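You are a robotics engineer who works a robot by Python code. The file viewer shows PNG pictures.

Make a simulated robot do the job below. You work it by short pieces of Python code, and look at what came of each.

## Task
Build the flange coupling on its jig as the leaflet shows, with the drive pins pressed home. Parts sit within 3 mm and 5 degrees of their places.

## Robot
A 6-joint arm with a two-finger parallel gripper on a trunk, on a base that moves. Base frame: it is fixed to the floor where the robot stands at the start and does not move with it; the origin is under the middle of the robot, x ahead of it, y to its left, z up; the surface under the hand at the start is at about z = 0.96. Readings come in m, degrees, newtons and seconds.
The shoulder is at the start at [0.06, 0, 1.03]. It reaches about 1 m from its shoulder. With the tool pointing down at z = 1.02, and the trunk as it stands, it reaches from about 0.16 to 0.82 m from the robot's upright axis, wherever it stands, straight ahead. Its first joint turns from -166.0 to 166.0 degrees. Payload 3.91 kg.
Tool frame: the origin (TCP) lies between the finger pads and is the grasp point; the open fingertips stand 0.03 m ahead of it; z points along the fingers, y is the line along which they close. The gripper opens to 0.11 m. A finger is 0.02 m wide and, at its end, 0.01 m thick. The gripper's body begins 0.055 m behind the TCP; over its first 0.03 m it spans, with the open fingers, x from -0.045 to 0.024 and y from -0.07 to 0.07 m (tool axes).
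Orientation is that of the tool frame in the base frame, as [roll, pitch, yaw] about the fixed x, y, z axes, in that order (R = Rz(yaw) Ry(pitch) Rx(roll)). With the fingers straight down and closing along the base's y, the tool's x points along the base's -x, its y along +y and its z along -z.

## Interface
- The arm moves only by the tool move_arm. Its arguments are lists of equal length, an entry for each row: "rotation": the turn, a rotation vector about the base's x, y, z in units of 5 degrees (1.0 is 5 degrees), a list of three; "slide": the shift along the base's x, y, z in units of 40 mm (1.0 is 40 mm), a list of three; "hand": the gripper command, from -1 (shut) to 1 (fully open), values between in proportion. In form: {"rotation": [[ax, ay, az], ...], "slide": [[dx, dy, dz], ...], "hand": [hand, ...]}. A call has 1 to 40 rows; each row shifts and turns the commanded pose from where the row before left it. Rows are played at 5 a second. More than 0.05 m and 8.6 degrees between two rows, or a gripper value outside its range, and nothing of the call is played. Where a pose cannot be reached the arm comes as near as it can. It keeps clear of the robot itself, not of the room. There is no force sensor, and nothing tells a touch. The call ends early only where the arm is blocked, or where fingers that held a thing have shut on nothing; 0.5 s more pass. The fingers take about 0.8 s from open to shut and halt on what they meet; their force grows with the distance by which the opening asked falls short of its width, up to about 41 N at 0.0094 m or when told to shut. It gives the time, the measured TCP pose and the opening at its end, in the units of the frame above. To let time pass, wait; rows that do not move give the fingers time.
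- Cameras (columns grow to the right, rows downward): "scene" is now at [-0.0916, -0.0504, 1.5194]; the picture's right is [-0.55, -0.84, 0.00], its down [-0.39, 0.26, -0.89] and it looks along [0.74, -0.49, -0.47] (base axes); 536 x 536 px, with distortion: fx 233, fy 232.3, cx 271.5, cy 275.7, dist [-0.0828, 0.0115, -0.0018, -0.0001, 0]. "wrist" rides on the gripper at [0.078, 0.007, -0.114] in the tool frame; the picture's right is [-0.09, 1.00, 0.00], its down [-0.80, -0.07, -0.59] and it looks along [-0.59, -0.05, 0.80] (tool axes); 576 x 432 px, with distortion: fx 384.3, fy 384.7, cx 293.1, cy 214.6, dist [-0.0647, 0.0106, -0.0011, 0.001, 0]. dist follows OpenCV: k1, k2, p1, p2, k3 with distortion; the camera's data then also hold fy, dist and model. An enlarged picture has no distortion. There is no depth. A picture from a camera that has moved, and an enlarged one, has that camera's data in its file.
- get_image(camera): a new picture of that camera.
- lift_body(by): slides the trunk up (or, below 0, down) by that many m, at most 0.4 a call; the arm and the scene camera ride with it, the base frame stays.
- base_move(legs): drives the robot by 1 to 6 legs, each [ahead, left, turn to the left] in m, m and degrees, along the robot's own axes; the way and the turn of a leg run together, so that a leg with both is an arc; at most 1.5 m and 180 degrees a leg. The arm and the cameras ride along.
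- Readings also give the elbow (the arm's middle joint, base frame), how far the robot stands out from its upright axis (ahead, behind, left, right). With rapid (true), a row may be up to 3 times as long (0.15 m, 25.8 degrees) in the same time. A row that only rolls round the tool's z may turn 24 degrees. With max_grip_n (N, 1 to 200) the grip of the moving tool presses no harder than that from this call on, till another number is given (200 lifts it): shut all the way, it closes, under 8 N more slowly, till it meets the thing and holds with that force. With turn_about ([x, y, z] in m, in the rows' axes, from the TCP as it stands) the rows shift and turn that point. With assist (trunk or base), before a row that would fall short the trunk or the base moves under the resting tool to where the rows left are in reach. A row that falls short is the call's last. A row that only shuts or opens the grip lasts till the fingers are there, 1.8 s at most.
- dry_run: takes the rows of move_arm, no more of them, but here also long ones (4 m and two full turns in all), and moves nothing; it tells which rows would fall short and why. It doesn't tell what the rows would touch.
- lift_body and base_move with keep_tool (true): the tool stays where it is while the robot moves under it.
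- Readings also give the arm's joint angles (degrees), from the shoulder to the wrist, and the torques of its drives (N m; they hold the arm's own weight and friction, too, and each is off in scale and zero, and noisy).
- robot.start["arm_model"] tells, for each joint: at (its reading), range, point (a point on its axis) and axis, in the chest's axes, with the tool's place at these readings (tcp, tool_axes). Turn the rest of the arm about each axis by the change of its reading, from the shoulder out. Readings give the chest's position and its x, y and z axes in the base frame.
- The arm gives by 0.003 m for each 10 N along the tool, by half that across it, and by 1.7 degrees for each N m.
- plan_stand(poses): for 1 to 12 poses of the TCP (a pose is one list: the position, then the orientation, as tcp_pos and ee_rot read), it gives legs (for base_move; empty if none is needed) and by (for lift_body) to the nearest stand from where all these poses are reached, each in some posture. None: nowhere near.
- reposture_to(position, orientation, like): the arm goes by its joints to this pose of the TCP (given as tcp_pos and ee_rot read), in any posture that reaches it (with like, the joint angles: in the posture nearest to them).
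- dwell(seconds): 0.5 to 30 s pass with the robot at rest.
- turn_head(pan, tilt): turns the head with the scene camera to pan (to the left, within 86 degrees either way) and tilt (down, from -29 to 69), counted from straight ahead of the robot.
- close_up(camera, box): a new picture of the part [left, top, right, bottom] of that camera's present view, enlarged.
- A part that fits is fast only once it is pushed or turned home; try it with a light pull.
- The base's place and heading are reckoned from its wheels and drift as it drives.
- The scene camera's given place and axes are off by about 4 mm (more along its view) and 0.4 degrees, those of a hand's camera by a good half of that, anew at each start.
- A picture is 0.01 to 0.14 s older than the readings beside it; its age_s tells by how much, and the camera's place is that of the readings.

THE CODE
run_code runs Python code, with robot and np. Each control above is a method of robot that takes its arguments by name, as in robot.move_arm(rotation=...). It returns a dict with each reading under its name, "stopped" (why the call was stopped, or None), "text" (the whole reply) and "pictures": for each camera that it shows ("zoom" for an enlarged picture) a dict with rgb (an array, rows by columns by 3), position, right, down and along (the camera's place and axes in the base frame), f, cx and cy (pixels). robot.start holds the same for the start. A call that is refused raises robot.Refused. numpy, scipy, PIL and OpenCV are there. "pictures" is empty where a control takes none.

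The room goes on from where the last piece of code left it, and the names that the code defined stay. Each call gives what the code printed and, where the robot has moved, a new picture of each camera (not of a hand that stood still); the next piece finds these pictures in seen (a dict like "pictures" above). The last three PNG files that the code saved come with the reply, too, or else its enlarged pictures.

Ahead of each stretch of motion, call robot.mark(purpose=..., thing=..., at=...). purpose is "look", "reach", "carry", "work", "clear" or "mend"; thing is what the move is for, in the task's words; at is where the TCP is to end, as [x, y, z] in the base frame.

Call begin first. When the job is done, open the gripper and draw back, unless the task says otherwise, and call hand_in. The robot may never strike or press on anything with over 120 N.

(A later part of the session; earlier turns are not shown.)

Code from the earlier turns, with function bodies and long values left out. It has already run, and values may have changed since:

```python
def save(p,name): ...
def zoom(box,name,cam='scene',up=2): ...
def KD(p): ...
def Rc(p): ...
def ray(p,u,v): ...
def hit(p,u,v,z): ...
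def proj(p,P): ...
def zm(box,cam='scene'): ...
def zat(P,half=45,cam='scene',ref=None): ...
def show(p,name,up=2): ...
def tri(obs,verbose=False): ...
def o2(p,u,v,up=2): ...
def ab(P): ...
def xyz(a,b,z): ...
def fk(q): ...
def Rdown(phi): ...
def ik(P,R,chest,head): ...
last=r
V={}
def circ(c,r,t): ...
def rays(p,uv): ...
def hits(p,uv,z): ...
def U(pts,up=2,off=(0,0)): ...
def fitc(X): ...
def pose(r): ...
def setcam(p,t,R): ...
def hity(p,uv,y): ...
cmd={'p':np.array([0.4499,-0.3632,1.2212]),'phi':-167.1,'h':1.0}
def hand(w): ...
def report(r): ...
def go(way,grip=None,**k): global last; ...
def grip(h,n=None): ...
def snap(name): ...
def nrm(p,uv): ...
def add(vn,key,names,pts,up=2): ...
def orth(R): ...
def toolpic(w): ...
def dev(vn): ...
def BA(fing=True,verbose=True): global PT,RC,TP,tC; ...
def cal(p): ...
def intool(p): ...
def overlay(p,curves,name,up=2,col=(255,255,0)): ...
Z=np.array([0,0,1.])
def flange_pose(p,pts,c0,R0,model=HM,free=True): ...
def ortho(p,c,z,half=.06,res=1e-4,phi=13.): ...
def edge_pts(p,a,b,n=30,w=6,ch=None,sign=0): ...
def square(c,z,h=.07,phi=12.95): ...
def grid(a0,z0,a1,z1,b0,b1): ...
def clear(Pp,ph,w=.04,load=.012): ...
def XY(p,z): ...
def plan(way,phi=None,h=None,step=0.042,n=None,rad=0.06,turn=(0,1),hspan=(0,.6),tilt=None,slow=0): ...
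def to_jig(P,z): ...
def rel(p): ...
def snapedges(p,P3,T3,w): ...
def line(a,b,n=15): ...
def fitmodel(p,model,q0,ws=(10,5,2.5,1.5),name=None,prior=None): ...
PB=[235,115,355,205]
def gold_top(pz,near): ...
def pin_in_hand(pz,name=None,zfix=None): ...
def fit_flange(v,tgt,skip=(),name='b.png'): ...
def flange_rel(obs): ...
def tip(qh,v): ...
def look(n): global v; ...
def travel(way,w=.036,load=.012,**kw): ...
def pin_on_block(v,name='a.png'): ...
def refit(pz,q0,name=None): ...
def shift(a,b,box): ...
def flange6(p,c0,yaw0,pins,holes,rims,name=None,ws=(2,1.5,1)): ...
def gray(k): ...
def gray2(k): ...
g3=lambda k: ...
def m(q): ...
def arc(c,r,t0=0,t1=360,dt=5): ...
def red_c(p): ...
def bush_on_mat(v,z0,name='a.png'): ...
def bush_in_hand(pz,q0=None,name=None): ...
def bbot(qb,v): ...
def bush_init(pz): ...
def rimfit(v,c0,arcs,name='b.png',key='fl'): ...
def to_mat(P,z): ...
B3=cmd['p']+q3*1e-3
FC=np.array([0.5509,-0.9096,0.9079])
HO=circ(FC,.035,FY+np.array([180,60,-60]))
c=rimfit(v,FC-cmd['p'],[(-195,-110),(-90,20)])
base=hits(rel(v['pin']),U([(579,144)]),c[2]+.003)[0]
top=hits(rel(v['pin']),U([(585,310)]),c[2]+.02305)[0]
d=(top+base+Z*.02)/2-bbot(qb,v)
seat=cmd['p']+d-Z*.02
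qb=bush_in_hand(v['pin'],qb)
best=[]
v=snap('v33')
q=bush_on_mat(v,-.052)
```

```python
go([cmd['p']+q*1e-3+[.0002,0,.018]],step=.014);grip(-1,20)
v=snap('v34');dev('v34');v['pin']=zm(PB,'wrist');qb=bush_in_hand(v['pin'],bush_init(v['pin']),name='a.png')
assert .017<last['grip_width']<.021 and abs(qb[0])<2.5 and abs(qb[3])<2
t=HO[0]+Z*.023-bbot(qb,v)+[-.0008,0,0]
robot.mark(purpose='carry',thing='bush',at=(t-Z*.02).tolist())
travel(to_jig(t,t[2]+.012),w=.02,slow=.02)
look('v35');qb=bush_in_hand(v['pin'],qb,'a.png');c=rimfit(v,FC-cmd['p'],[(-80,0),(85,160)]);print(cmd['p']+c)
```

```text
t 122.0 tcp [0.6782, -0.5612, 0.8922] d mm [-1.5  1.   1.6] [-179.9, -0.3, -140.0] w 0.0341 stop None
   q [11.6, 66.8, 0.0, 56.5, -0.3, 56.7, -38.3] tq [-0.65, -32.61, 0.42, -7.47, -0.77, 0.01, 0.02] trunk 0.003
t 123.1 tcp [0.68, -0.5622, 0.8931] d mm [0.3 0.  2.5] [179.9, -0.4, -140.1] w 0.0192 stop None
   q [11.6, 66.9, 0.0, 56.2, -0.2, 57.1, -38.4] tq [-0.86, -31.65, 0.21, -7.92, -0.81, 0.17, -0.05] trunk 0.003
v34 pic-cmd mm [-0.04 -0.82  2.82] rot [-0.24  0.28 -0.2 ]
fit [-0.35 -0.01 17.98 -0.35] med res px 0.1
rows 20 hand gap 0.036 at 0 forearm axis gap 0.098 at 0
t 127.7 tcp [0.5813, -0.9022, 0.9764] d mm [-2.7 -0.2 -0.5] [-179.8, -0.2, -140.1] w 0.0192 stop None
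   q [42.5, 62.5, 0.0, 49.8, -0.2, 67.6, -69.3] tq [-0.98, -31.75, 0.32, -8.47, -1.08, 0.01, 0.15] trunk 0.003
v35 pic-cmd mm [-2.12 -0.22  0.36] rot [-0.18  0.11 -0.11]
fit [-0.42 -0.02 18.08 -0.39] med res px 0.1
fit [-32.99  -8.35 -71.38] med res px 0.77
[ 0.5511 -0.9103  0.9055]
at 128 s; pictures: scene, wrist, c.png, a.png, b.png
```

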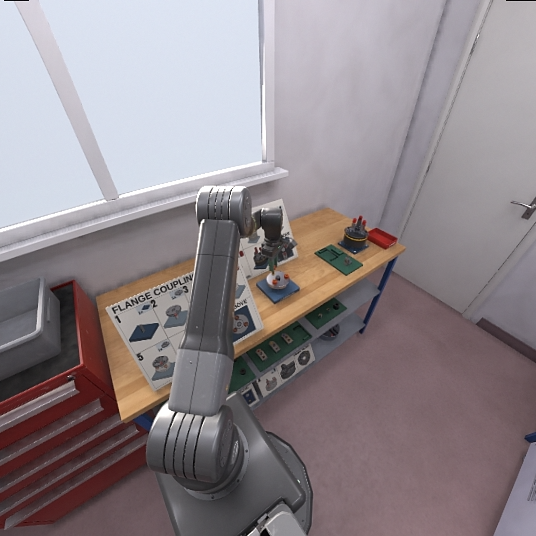

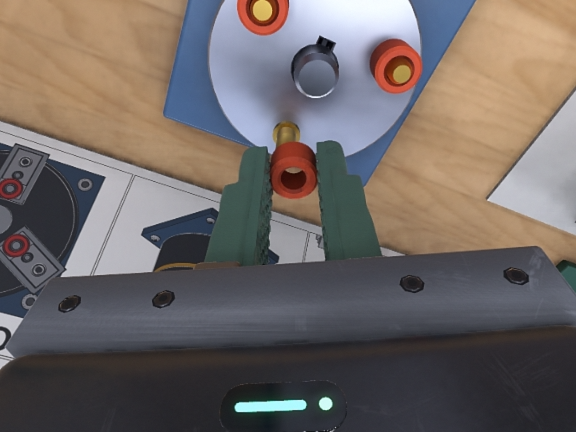

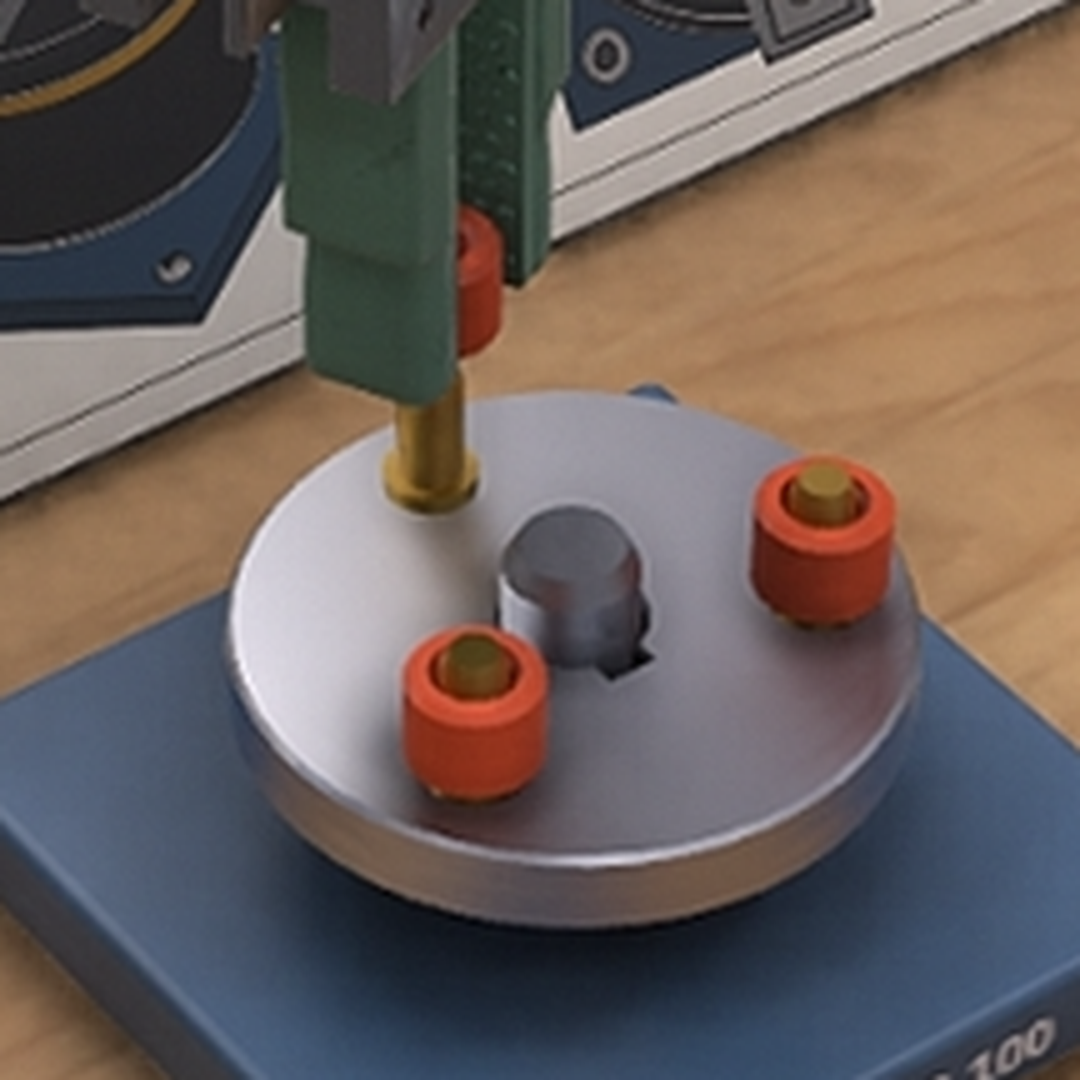

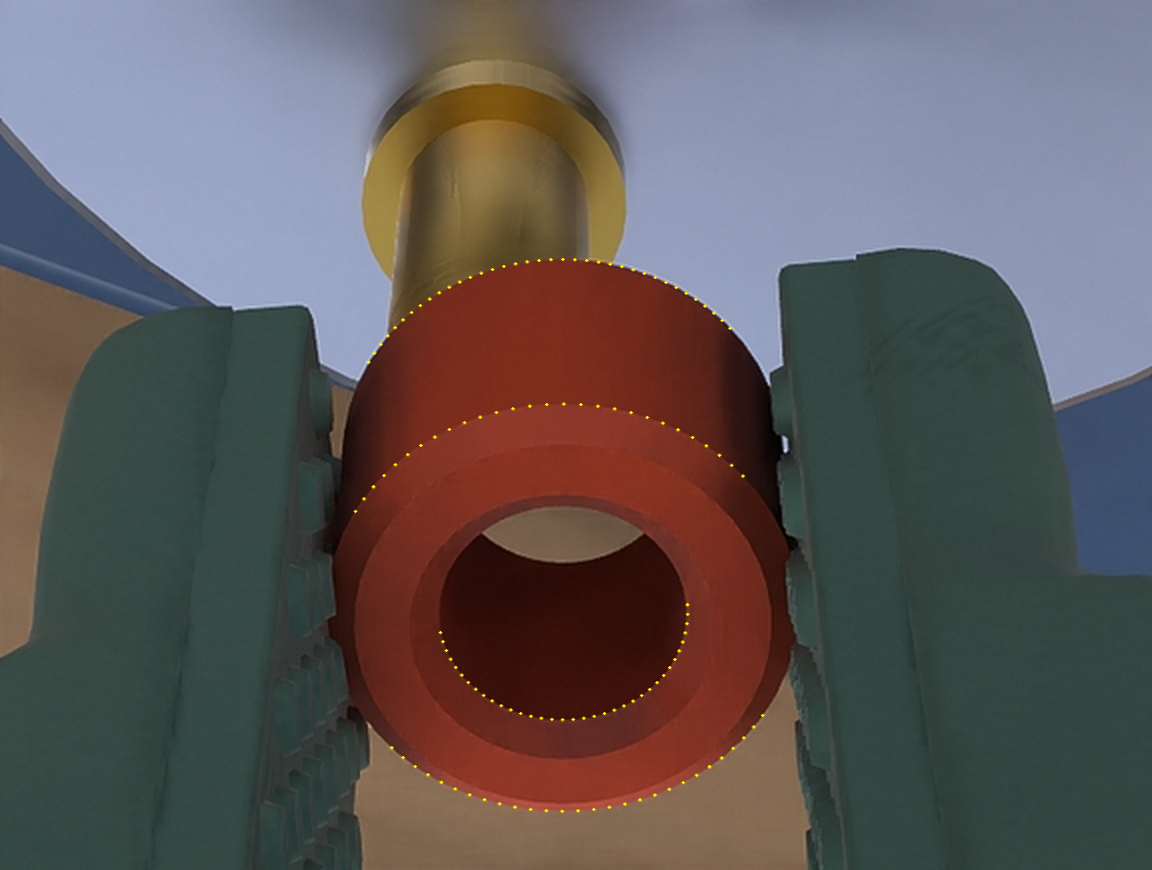

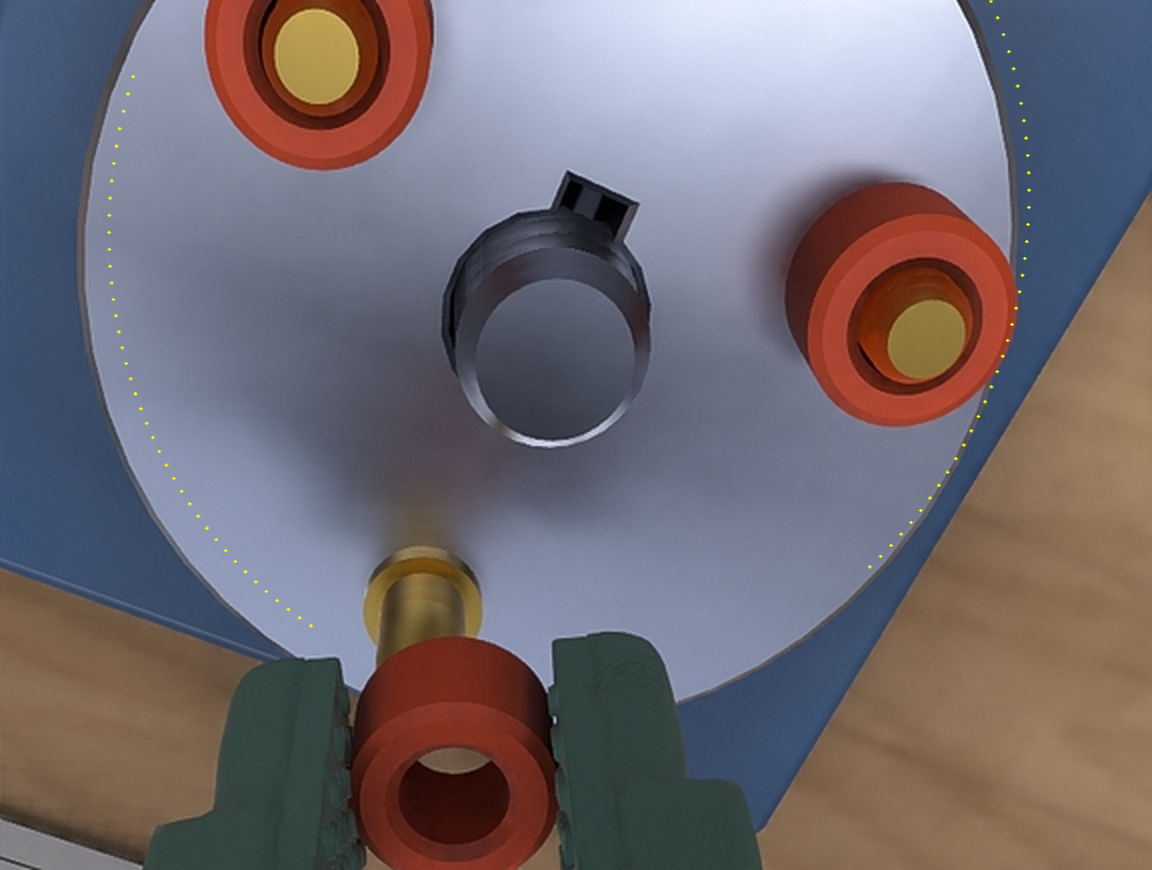

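```python
Hh=flange_rel([(v['pin'],0,.003,(494,207)),(v['fl'],1,.02305,(316.5,56)),(v['fl'],2,.02305,(926.5,339))])
c=rimfit(v,Hh.mean(0),[(-80,0),(50,105),(140,160)])
base=hits(rel(v['pin']),U([(494,207)]),c[2]+.003)[0];d=base+Z*.02-bbot(qb,v);print(d*1e3,(Hh[0]+Z*.023-bbot(qb,v))*1e3)
assert np.linalg.norm(d[:2])<.007
go([cmd['p']+d*[.9,.9,1]+Z*.005],n=3)
c0=c-d-Z*.005
look('v36');c=rimfit(v,c0,[(-80,0),(50,105),(140,160)]);print(cmd['p']+c,(c-c0)*1e3)
```

```text
flange rel [ -30.21   -9.46  -67.03 -167.52] abs [ 0.5538 -0.9114  0.9099] res mrad [-1.51 -0.47  0.3   1.    0.88 -0.72]
fit [-29.87  -8.97 -68.31] med res px 0.09
[  4.015   -1.4919 -11.2274] [ 3.6051 -2.1064 -9.9446]
t 128.6 tcp [0.5884, -0.9034, 0.9695] d mm [ 0.7 -0.1 -1.2] [-179.8, -0.2, -140.1] w 0.0192 stop None
   q [42.4, 63.7, 0.0, 48.2, -0.2, 67.9, -69.2] tq [-0.75, -32.1, 0.81, -8.25, -0.96, 0.06, -0.02] trunk 0.003
v36 pic-cmd mm [ 1.2  -0.68  0.3 ] rot [-0.16  0.1  -0.15]
fit [-34.31  -6.3  -65.26] med res px 0.61
[ 0.5533 -0.9096  0.9054] [-0.4237  1.1704 -3.1731]
at 129 s; pictures: scene, wrist, a.png, c.png, b.png
```

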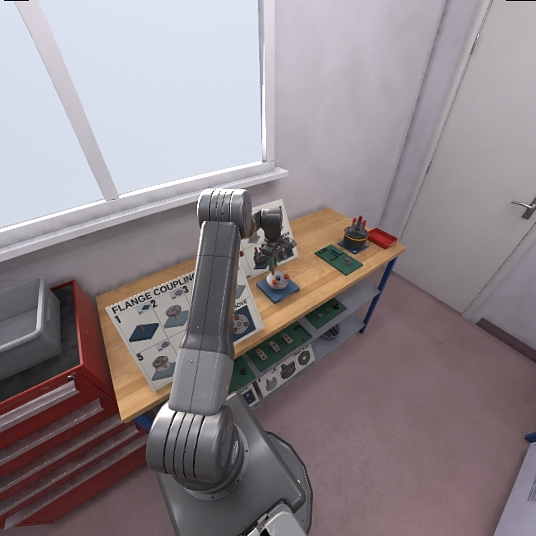

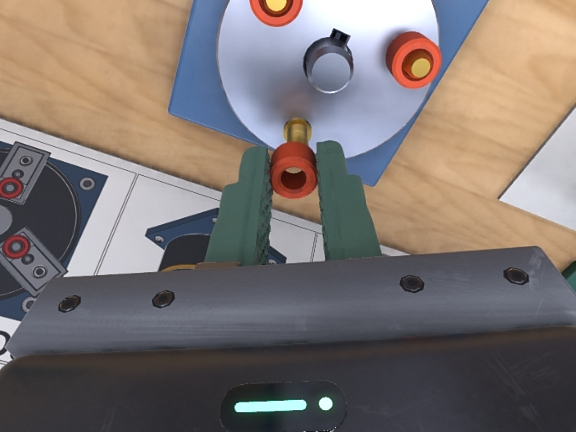

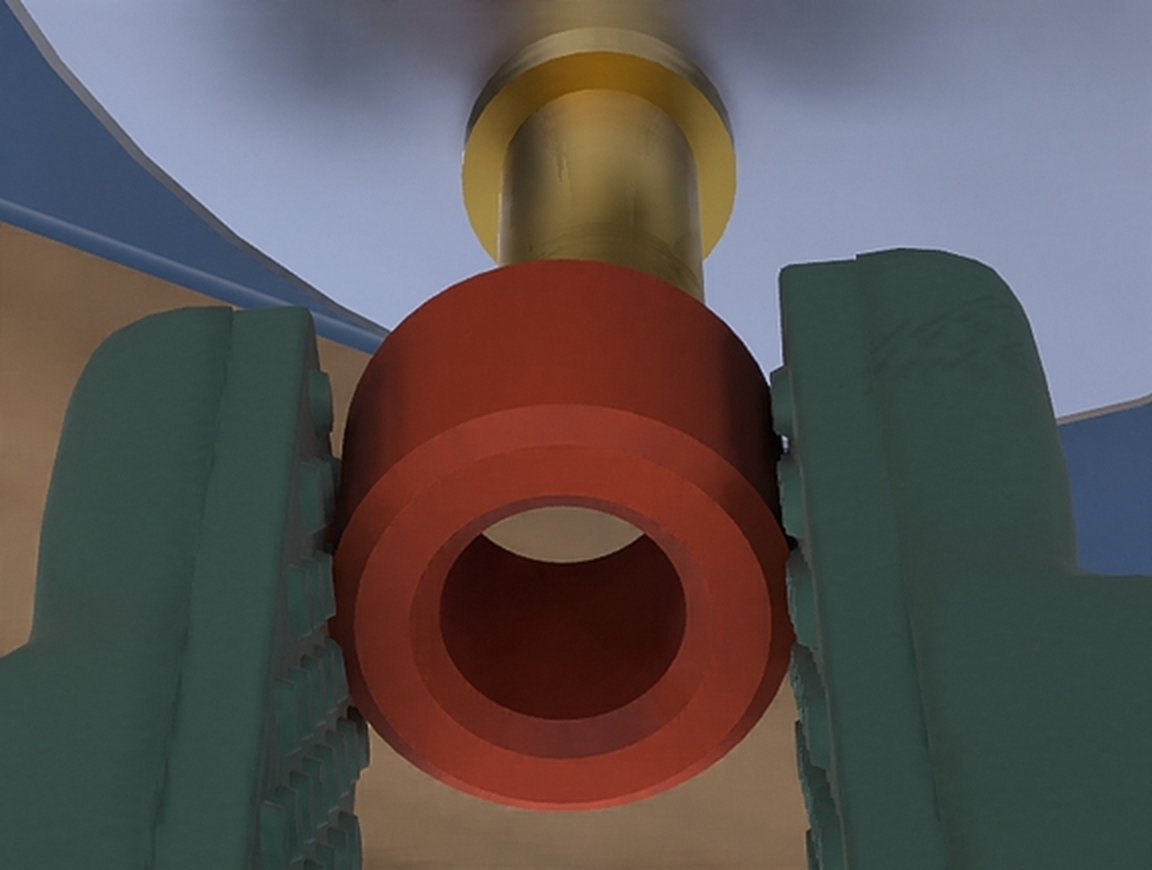

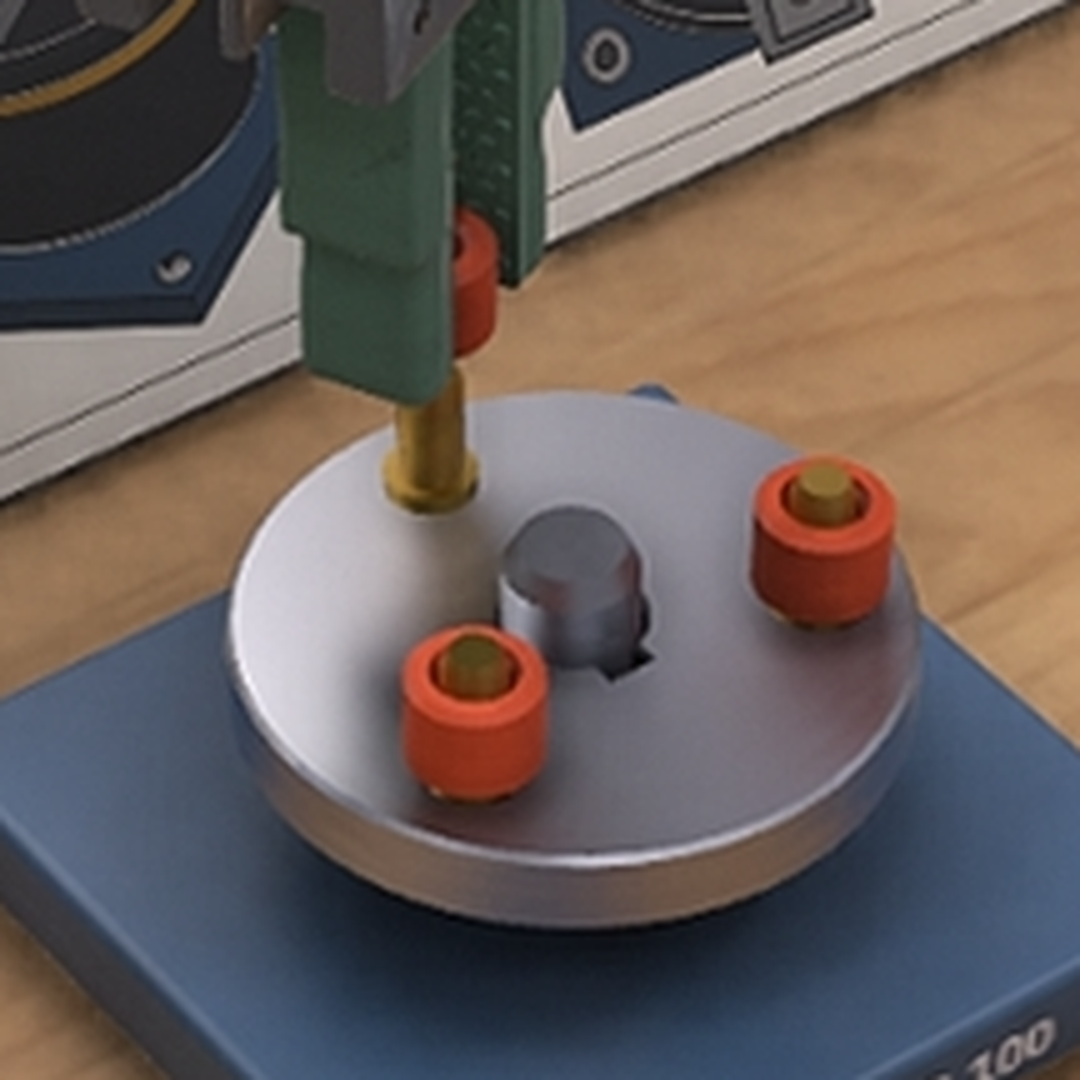

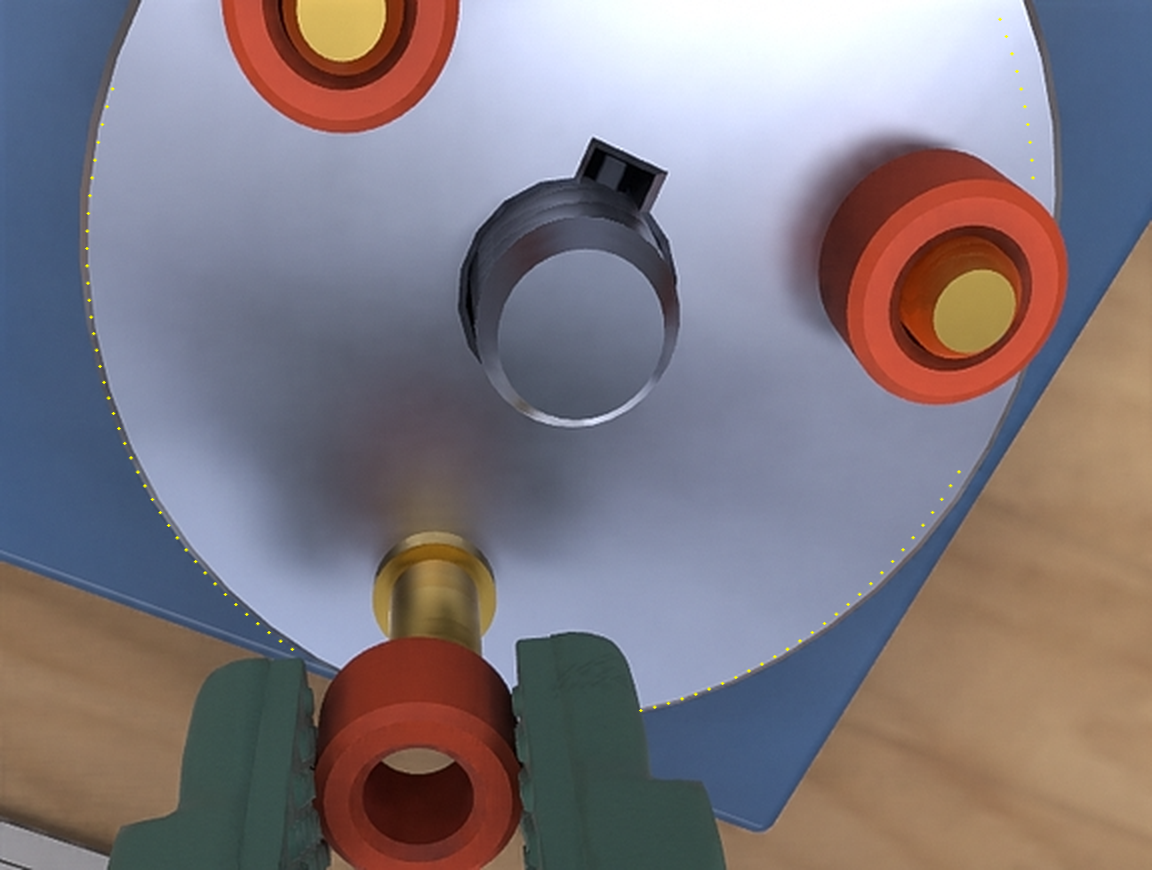

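```python
Hh=flange_rel([(v['pin'],0,.003,(599,179)),(v['fl'],1,.02305,(341,11)),(v['fl'],2,.02305,(974.5,311))])
c=rimfit(v,Hh.mean(0),[(-80,0),(50,105),(140,160)])
base=hits(rel(v['pin']),U([(599,179)]),c[2]+.003)[0];d2=base+Z*.02-bbot(qb,v);print(d2*1e3)
meas=lambda v:(toolpic(v['w'])[0]+np.array(v['r']['tcp_pos']))/2
ta,tb=meas(V['v35'])+d,meas(v)+d2;print(ta,tb,cmd['p']+d2)
tg=((ta+tb)/2+cmd['p']+d2)/2
go([tg+Z*.0025,tg-Z*.0005],n=4,rad=.001)
look('v37')
```

```text
flange rel [ -36.71   -7.31  -61.32 -167.54] abs [ 0.5509 -0.9106  0.9093] res mrad [-1.43 -0.27  0.39  0.86  0.71 -0.73]
fit [-36.45  -6.83 -62.4 ] med res px 0.1
[-2.6113  0.5576 -5.3156]
[ 0.5856 -0.9037  0.9656] [ 0.586  -0.9031  0.9649] [ 0.585  -0.9028  0.9653]
t 129.8 tcp [0.5859, -0.9036, 0.9645] d mm [ 0.5 -0.5 -0.3] [-179.8, -0.2, -140.1] w 0.0192 stop None
   q [42.4, 64.0, 0.0, 48.7, -0.2, 67.2, -69.3] tq [-0.68, -32.39, -0.09, -9.04, -0.96, 0.06, -0.02] trunk 0.003
v37 pic-cmd mm [ 1.46 -1.27 -0.96] rot [-0.13  0.06 -0.07]
at 130 s; pictures: scene, wrist, a.png, b.png, c.png
```

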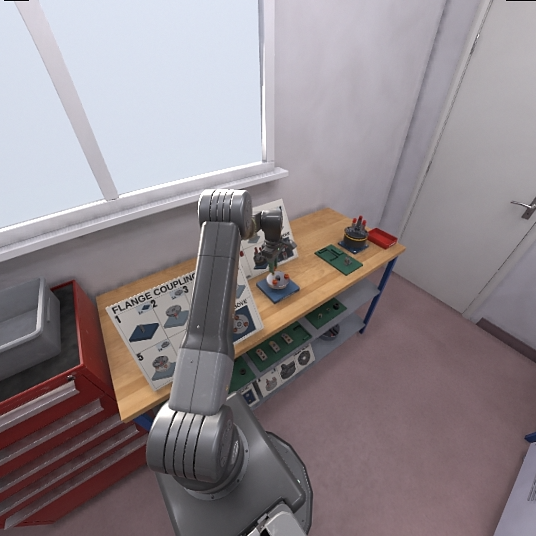

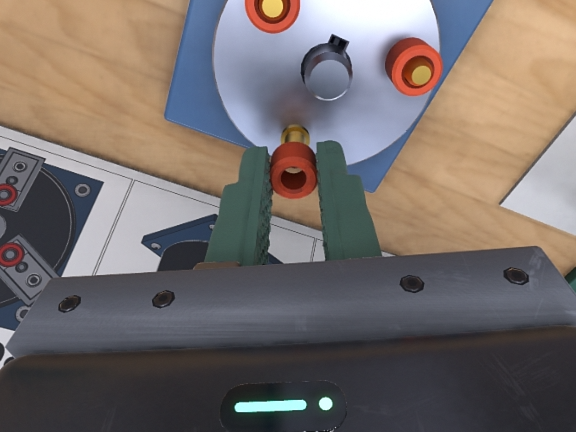

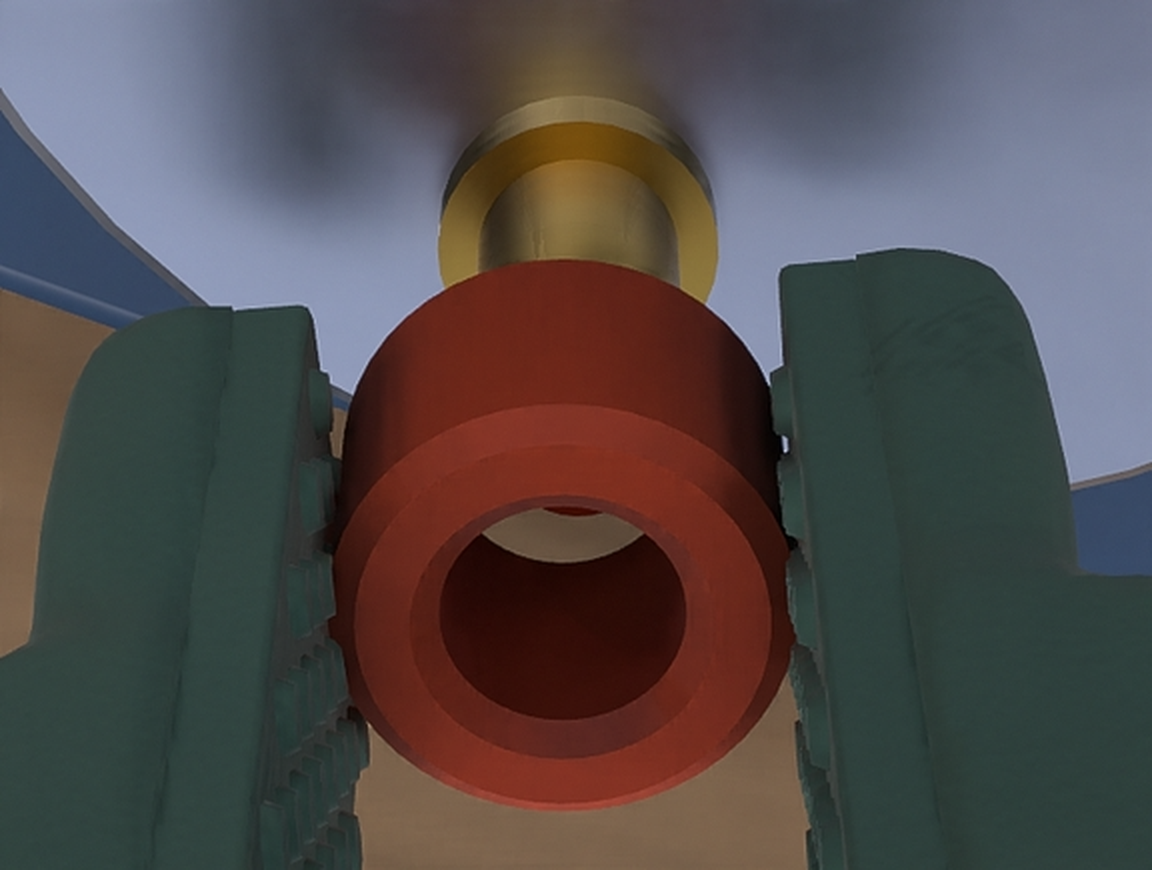

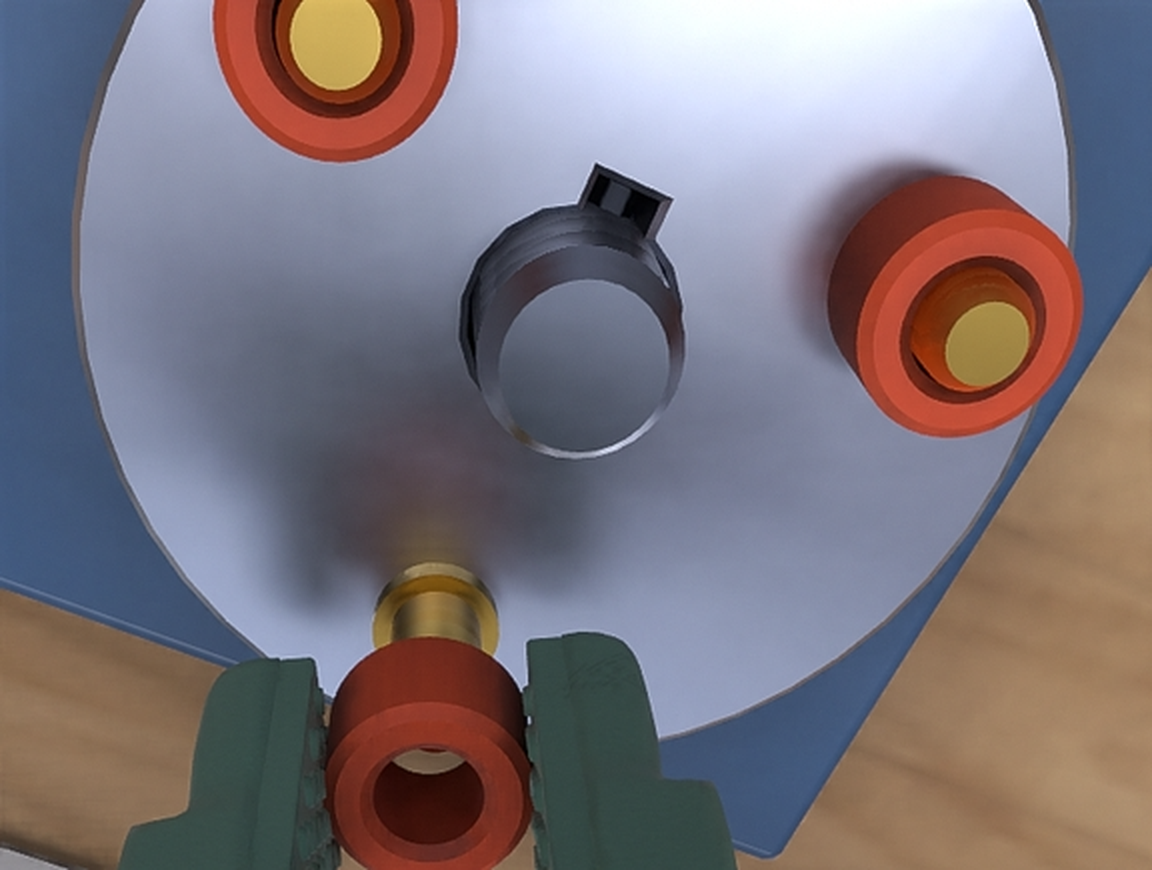

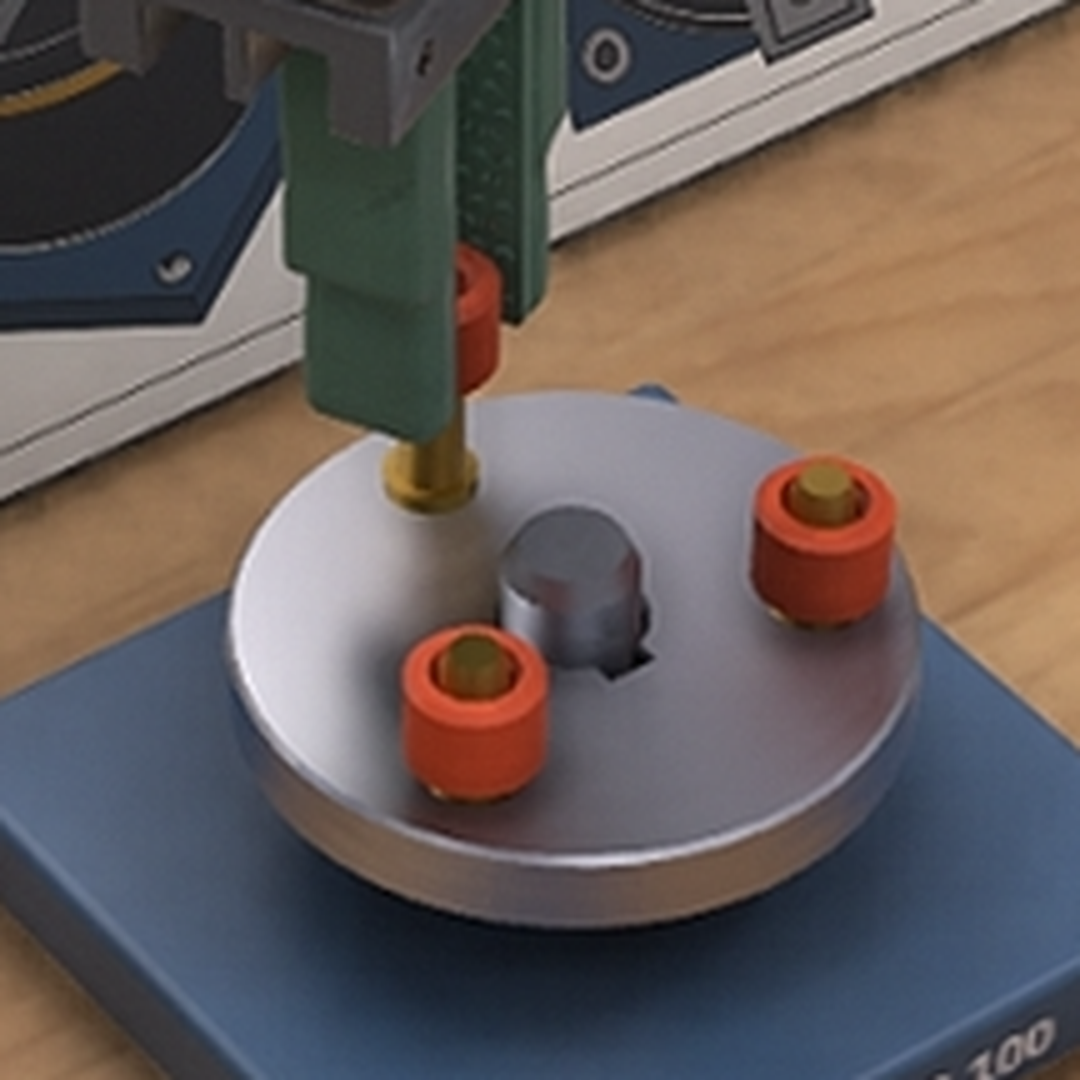

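```python
seat=tg-Z*.02+[-.0002,.0003,0]
go([seat-Z*.0022],step=.005)
look('v38');qb=bush_in_hand(v['pin'],qb)
p=cal(V['v25']['up']);show(p,'b.png');show(V['v0']['up'],'c.png')
```

```text
t 131.2 tcp [0.5856, -0.9027, 0.9452] d mm [0.4 0.1 2.1] [-179.8, -0.2, -140.1] w 0.0192 stop None
   q [42.4, 65.4, 0.0, 49.2, -0.3, 65.2, -69.3] tq [-1.06, -29.65, 0.13, -7.68, -0.79, -0.14, -0.03] trunk 0.003
v38 pic-cmd mm [-0.39 -0.8   1.9 ] rot [-0.17  0.15 -0.12]
fit [-0.41 -0.02 18.07 -0.39] med res px 0.18
at 131 s; pictures: scene, wrist, a.png, b.png, c.png
```

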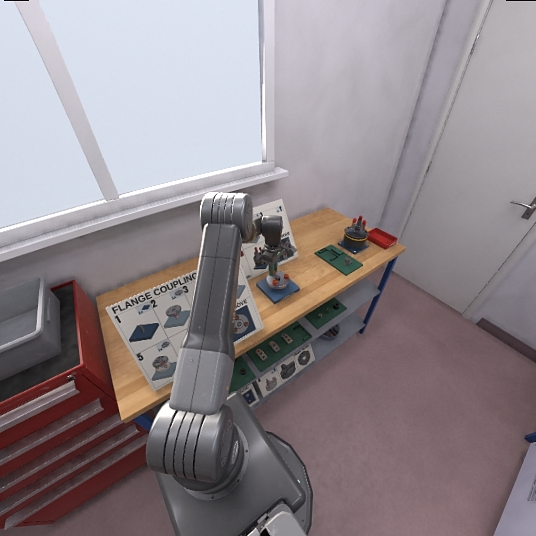

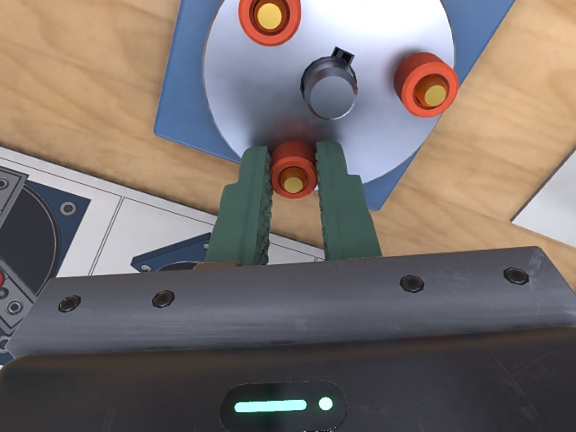

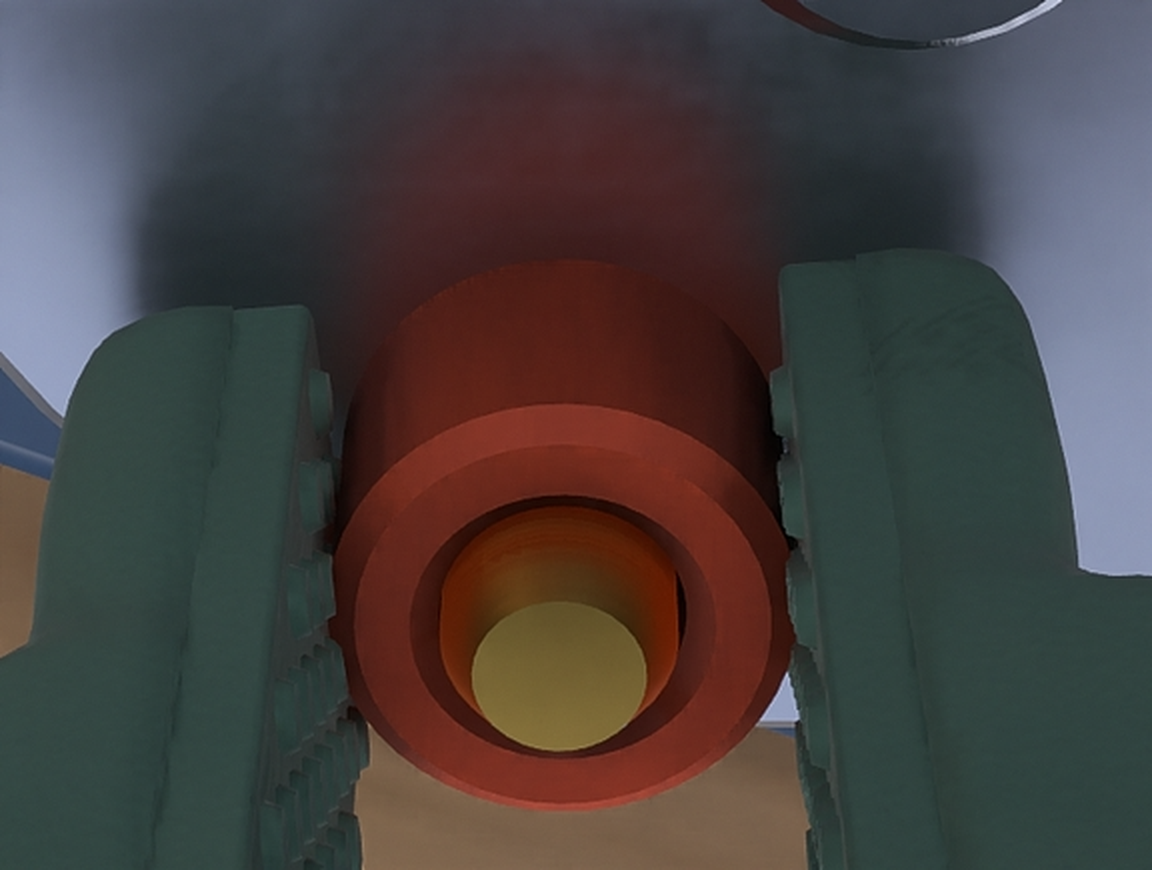

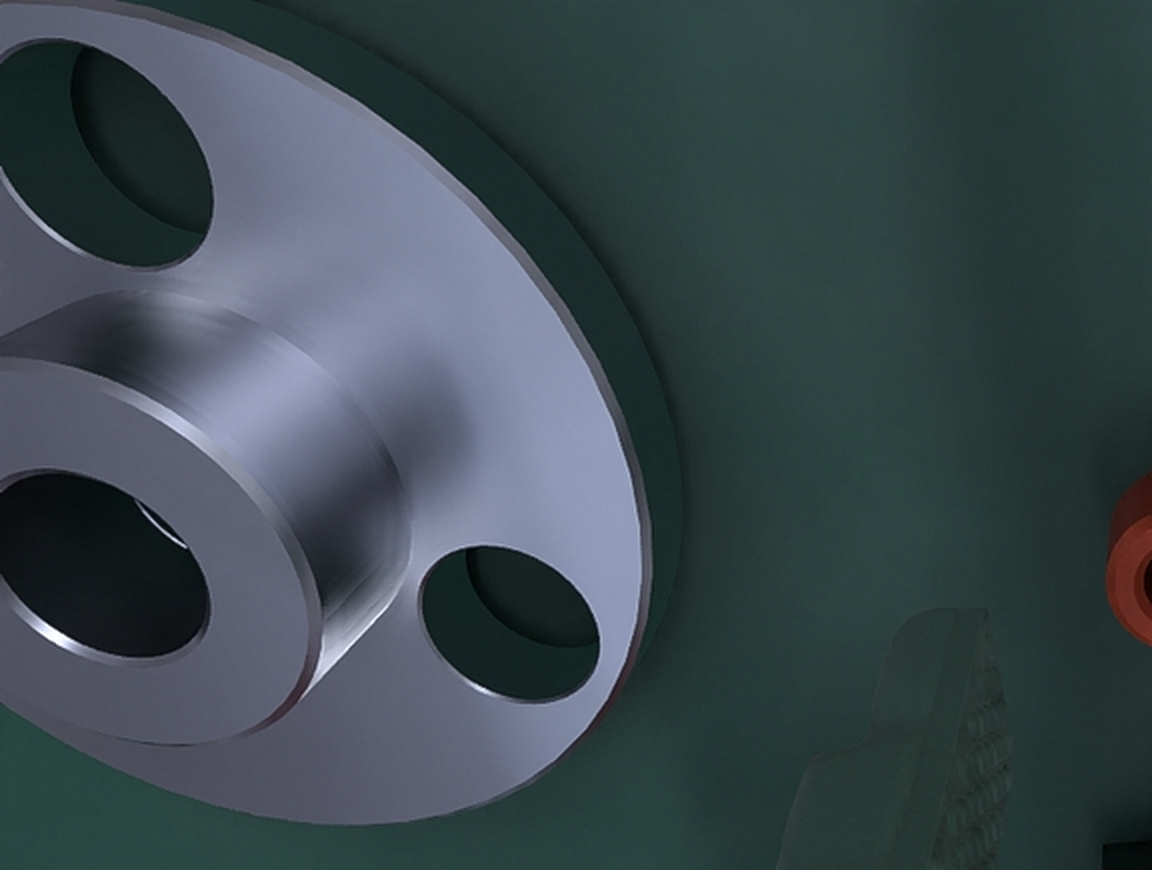

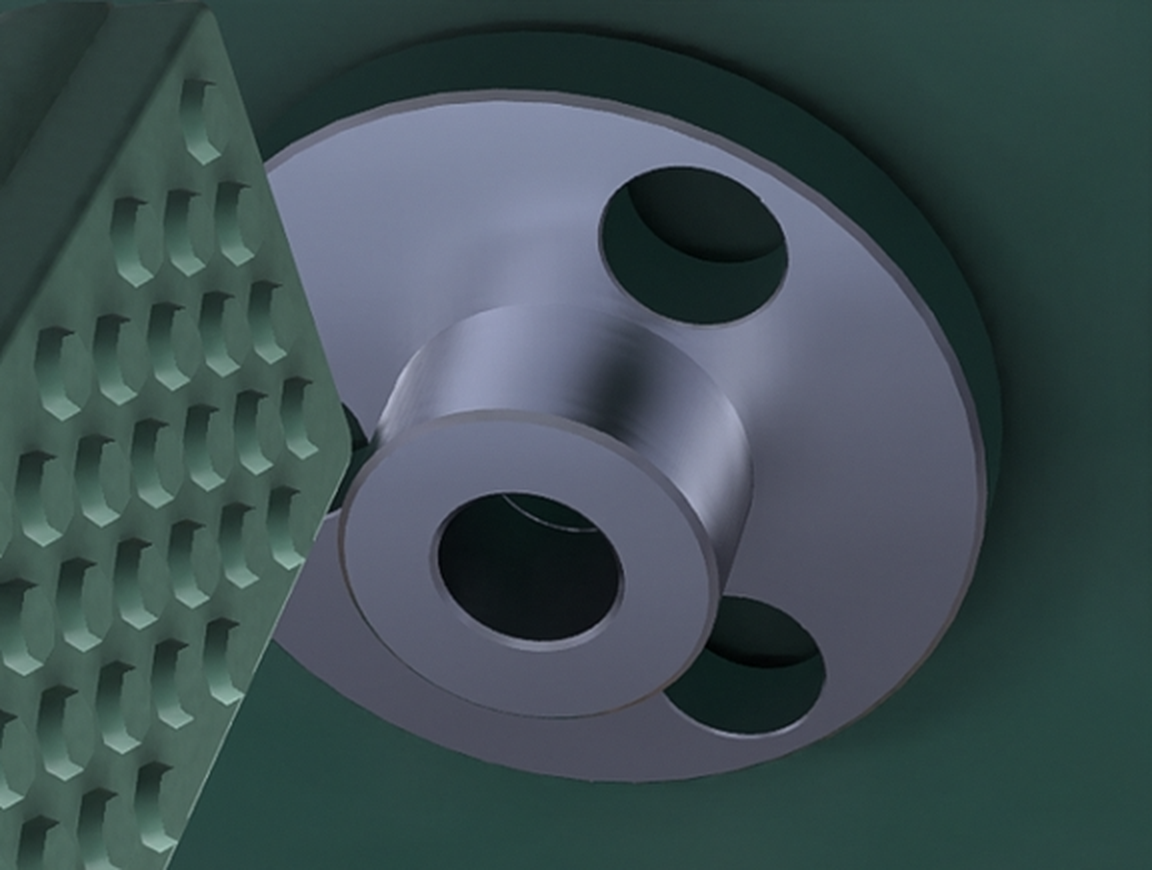

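```python
p0=cal(V['v0']['up']);hA=hits(p0,U([(693,248),(735,667)]),.870);print(hA,np.linalg.norm(hA[0]-hA[1]))
mid=hA.mean(0);e=(hA[1]-hA[0])/np.linalg.norm(hA[1]-hA[0]);UC=mid+.0175*np.array([e[1],-e[0],0]);ua=np.degrees(np.arctan2(*(hA[0]-UC)[1::-1]));print(UC,ab(UC),ua)
o,d_=ray(p0,*U([(528,571)])[0]);s=((UC-o)[:2]@d_[:2])/(d_[:2]@d_[:2]);print('hub top',o+s*d_)
def m(q):
    c=np.array([q[0],q[1],q[2]])*1e-3;H=circ(c,.035,q[3]+np.array([0,-120]))
    return [arc(H[0]-Z*.0004,q[4]*1e-3),arc(H[1]-Z*.0004,q[4]*1e-3,-40,160),arc(c-Z*.001,.0499,100,230),arc(c+Z*(q[5]-1)*1e-3,q[6]*1e-3,100,250),arc(c+Z*(q[5]-.8)*1e-3,q[7]*1e-3),arc(c-Z*(q[8]-1)*1e-3,.0499,110,210)]
q=fitmodel(p0,m,[*UC*1e3,ua,11,(o+s*d_)[2]*1e3-870,22,10.5,14],ws=(4,2,1.5),name='a.png')
UC=q[:3]*1e-3;ua=q[3];UQ=q
for f in(-100,-120,-140,-160,-180): print(f,end=' ');clear([XY(UC,z) for z in(.905,1.0,1.05)],[f]*3,w=.065)
```

```text
[[ 0.6607 -0.4622  0.87  ]
 [ 0.722  -0.4568  0.87  ]] 0.06151624139207327
[ 0.6929 -0.477   0.87  ] [0.4044 0.3206 0.87  ] 155.3684577534138
hub top [ 0.6929 -0.477   0.8944]
fit [ 688.08 -475.58  877.06  155.29   10.72   23.99   21.9    10.5    14.79] med res px 0.11
-100 rows 2 hand gap 0.084 at 0 forearm axis gap 0.112 at 0
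-120 rows 2 hand gap 0.108 at 0 forearm axis gap 0.112 at 0
-140 rows 2 hand gap 0.094 at 1 forearm axis gap 0.112 at 0
-160 rows 2 hand gap 0.094 at 1 forearm axis gap 0.112 at 0
-180 rows 2 hand gap 0.095 at 1 forearm axis gap 0.112 at 0
at 131 s; pictures: a.png
```

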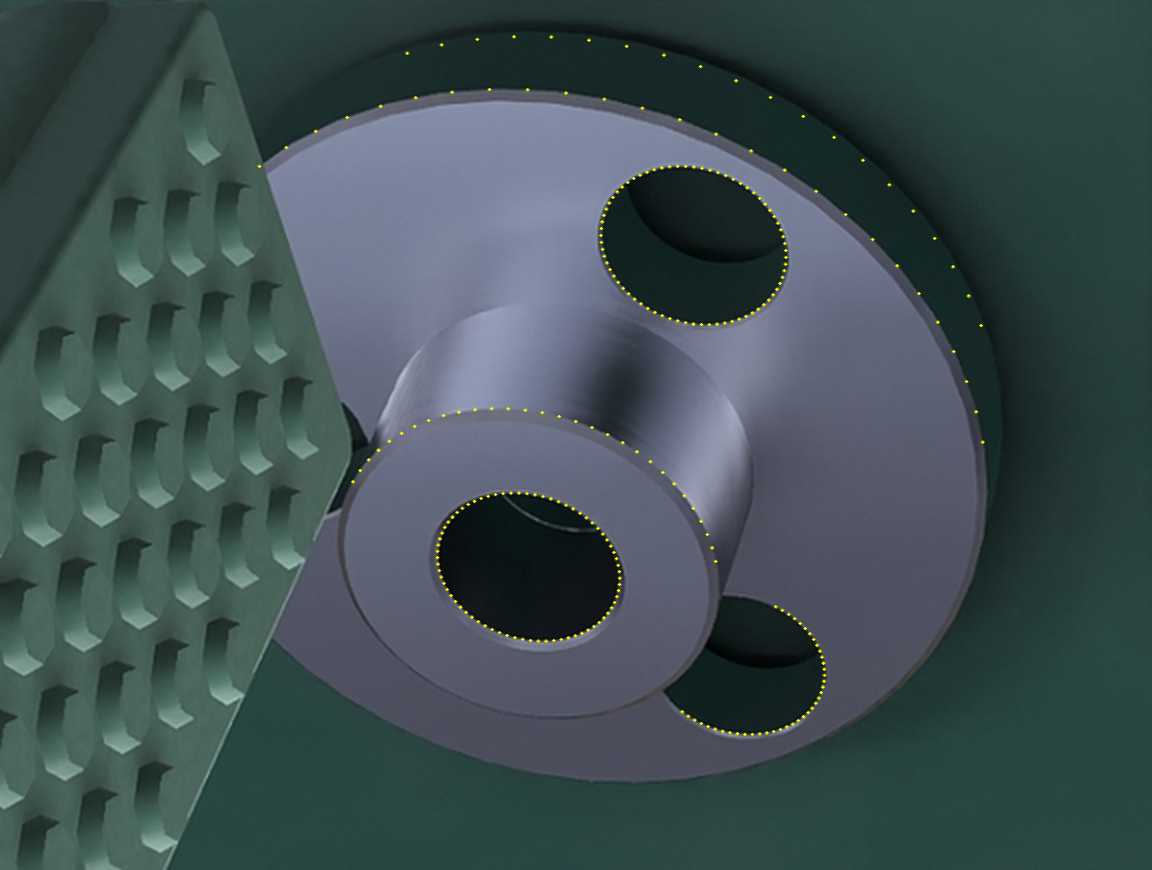

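```python
robot.mark(purpose='clear',thing='bush',at=XY(seat,1.0).tolist())
grip(hand(.033))
UC=UC+[-.001,.0005,.0005]
robot.mark(purpose='reach',thing='upper flange',at=XY(UC,.9135).tolist())
travel(to_mat(UC,.95),slow=.02,phi=-144.7,turn=(.1,.75),h=hand(.064),hspan=(.12,.7),w=.064,tilt=(.15,-.1))
v=snap('v39');dev('v39');UB=[150,30,450,255];v['up']=zm(UB,'wrist');show(v['up'],'a.png')
v['sj']=zm([234,230,323,319]);show(v['sj']['rgb'][170:386,150:366],'c.png',5)
```

```text
t 132.0 tcp [0.5848, -0.9032, 0.9425] d mm [-0.4 -0.4 -0.6] [-179.9, -0.2, -140.1] w 0.033 stop None
   q [42.5, 65.5, 0.0, 49.4, -0.3, 65.0, -69.3] tq [-1.07, -33.27, -0.36, -8.14, -1.0, 0.04, -0.01] trunk 0.003
rows 21 hand gap 0.048 at 13 forearm axis gap 0.098 at 0
t 136.8 tcp [0.686, -0.475, 0.9508] d mm [-1.1  0.1  0.8] [179.8, 0.0, -144.9] w 0.0642 stop None
   q [4.1, 62.4, 0.0, 54.8, 0.2, 62.7, -26.4] tq [-0.63, -32.4, -0.03, -7.64, -0.83, 0.0, 0.1] trunk 0.003
v39 pic-cmd mm [-1.15 -0.06  0.01] rot [ 0.18  0.09 -0.31]
at 137 s; pictures: scene, wrist, a.png, c.png
```

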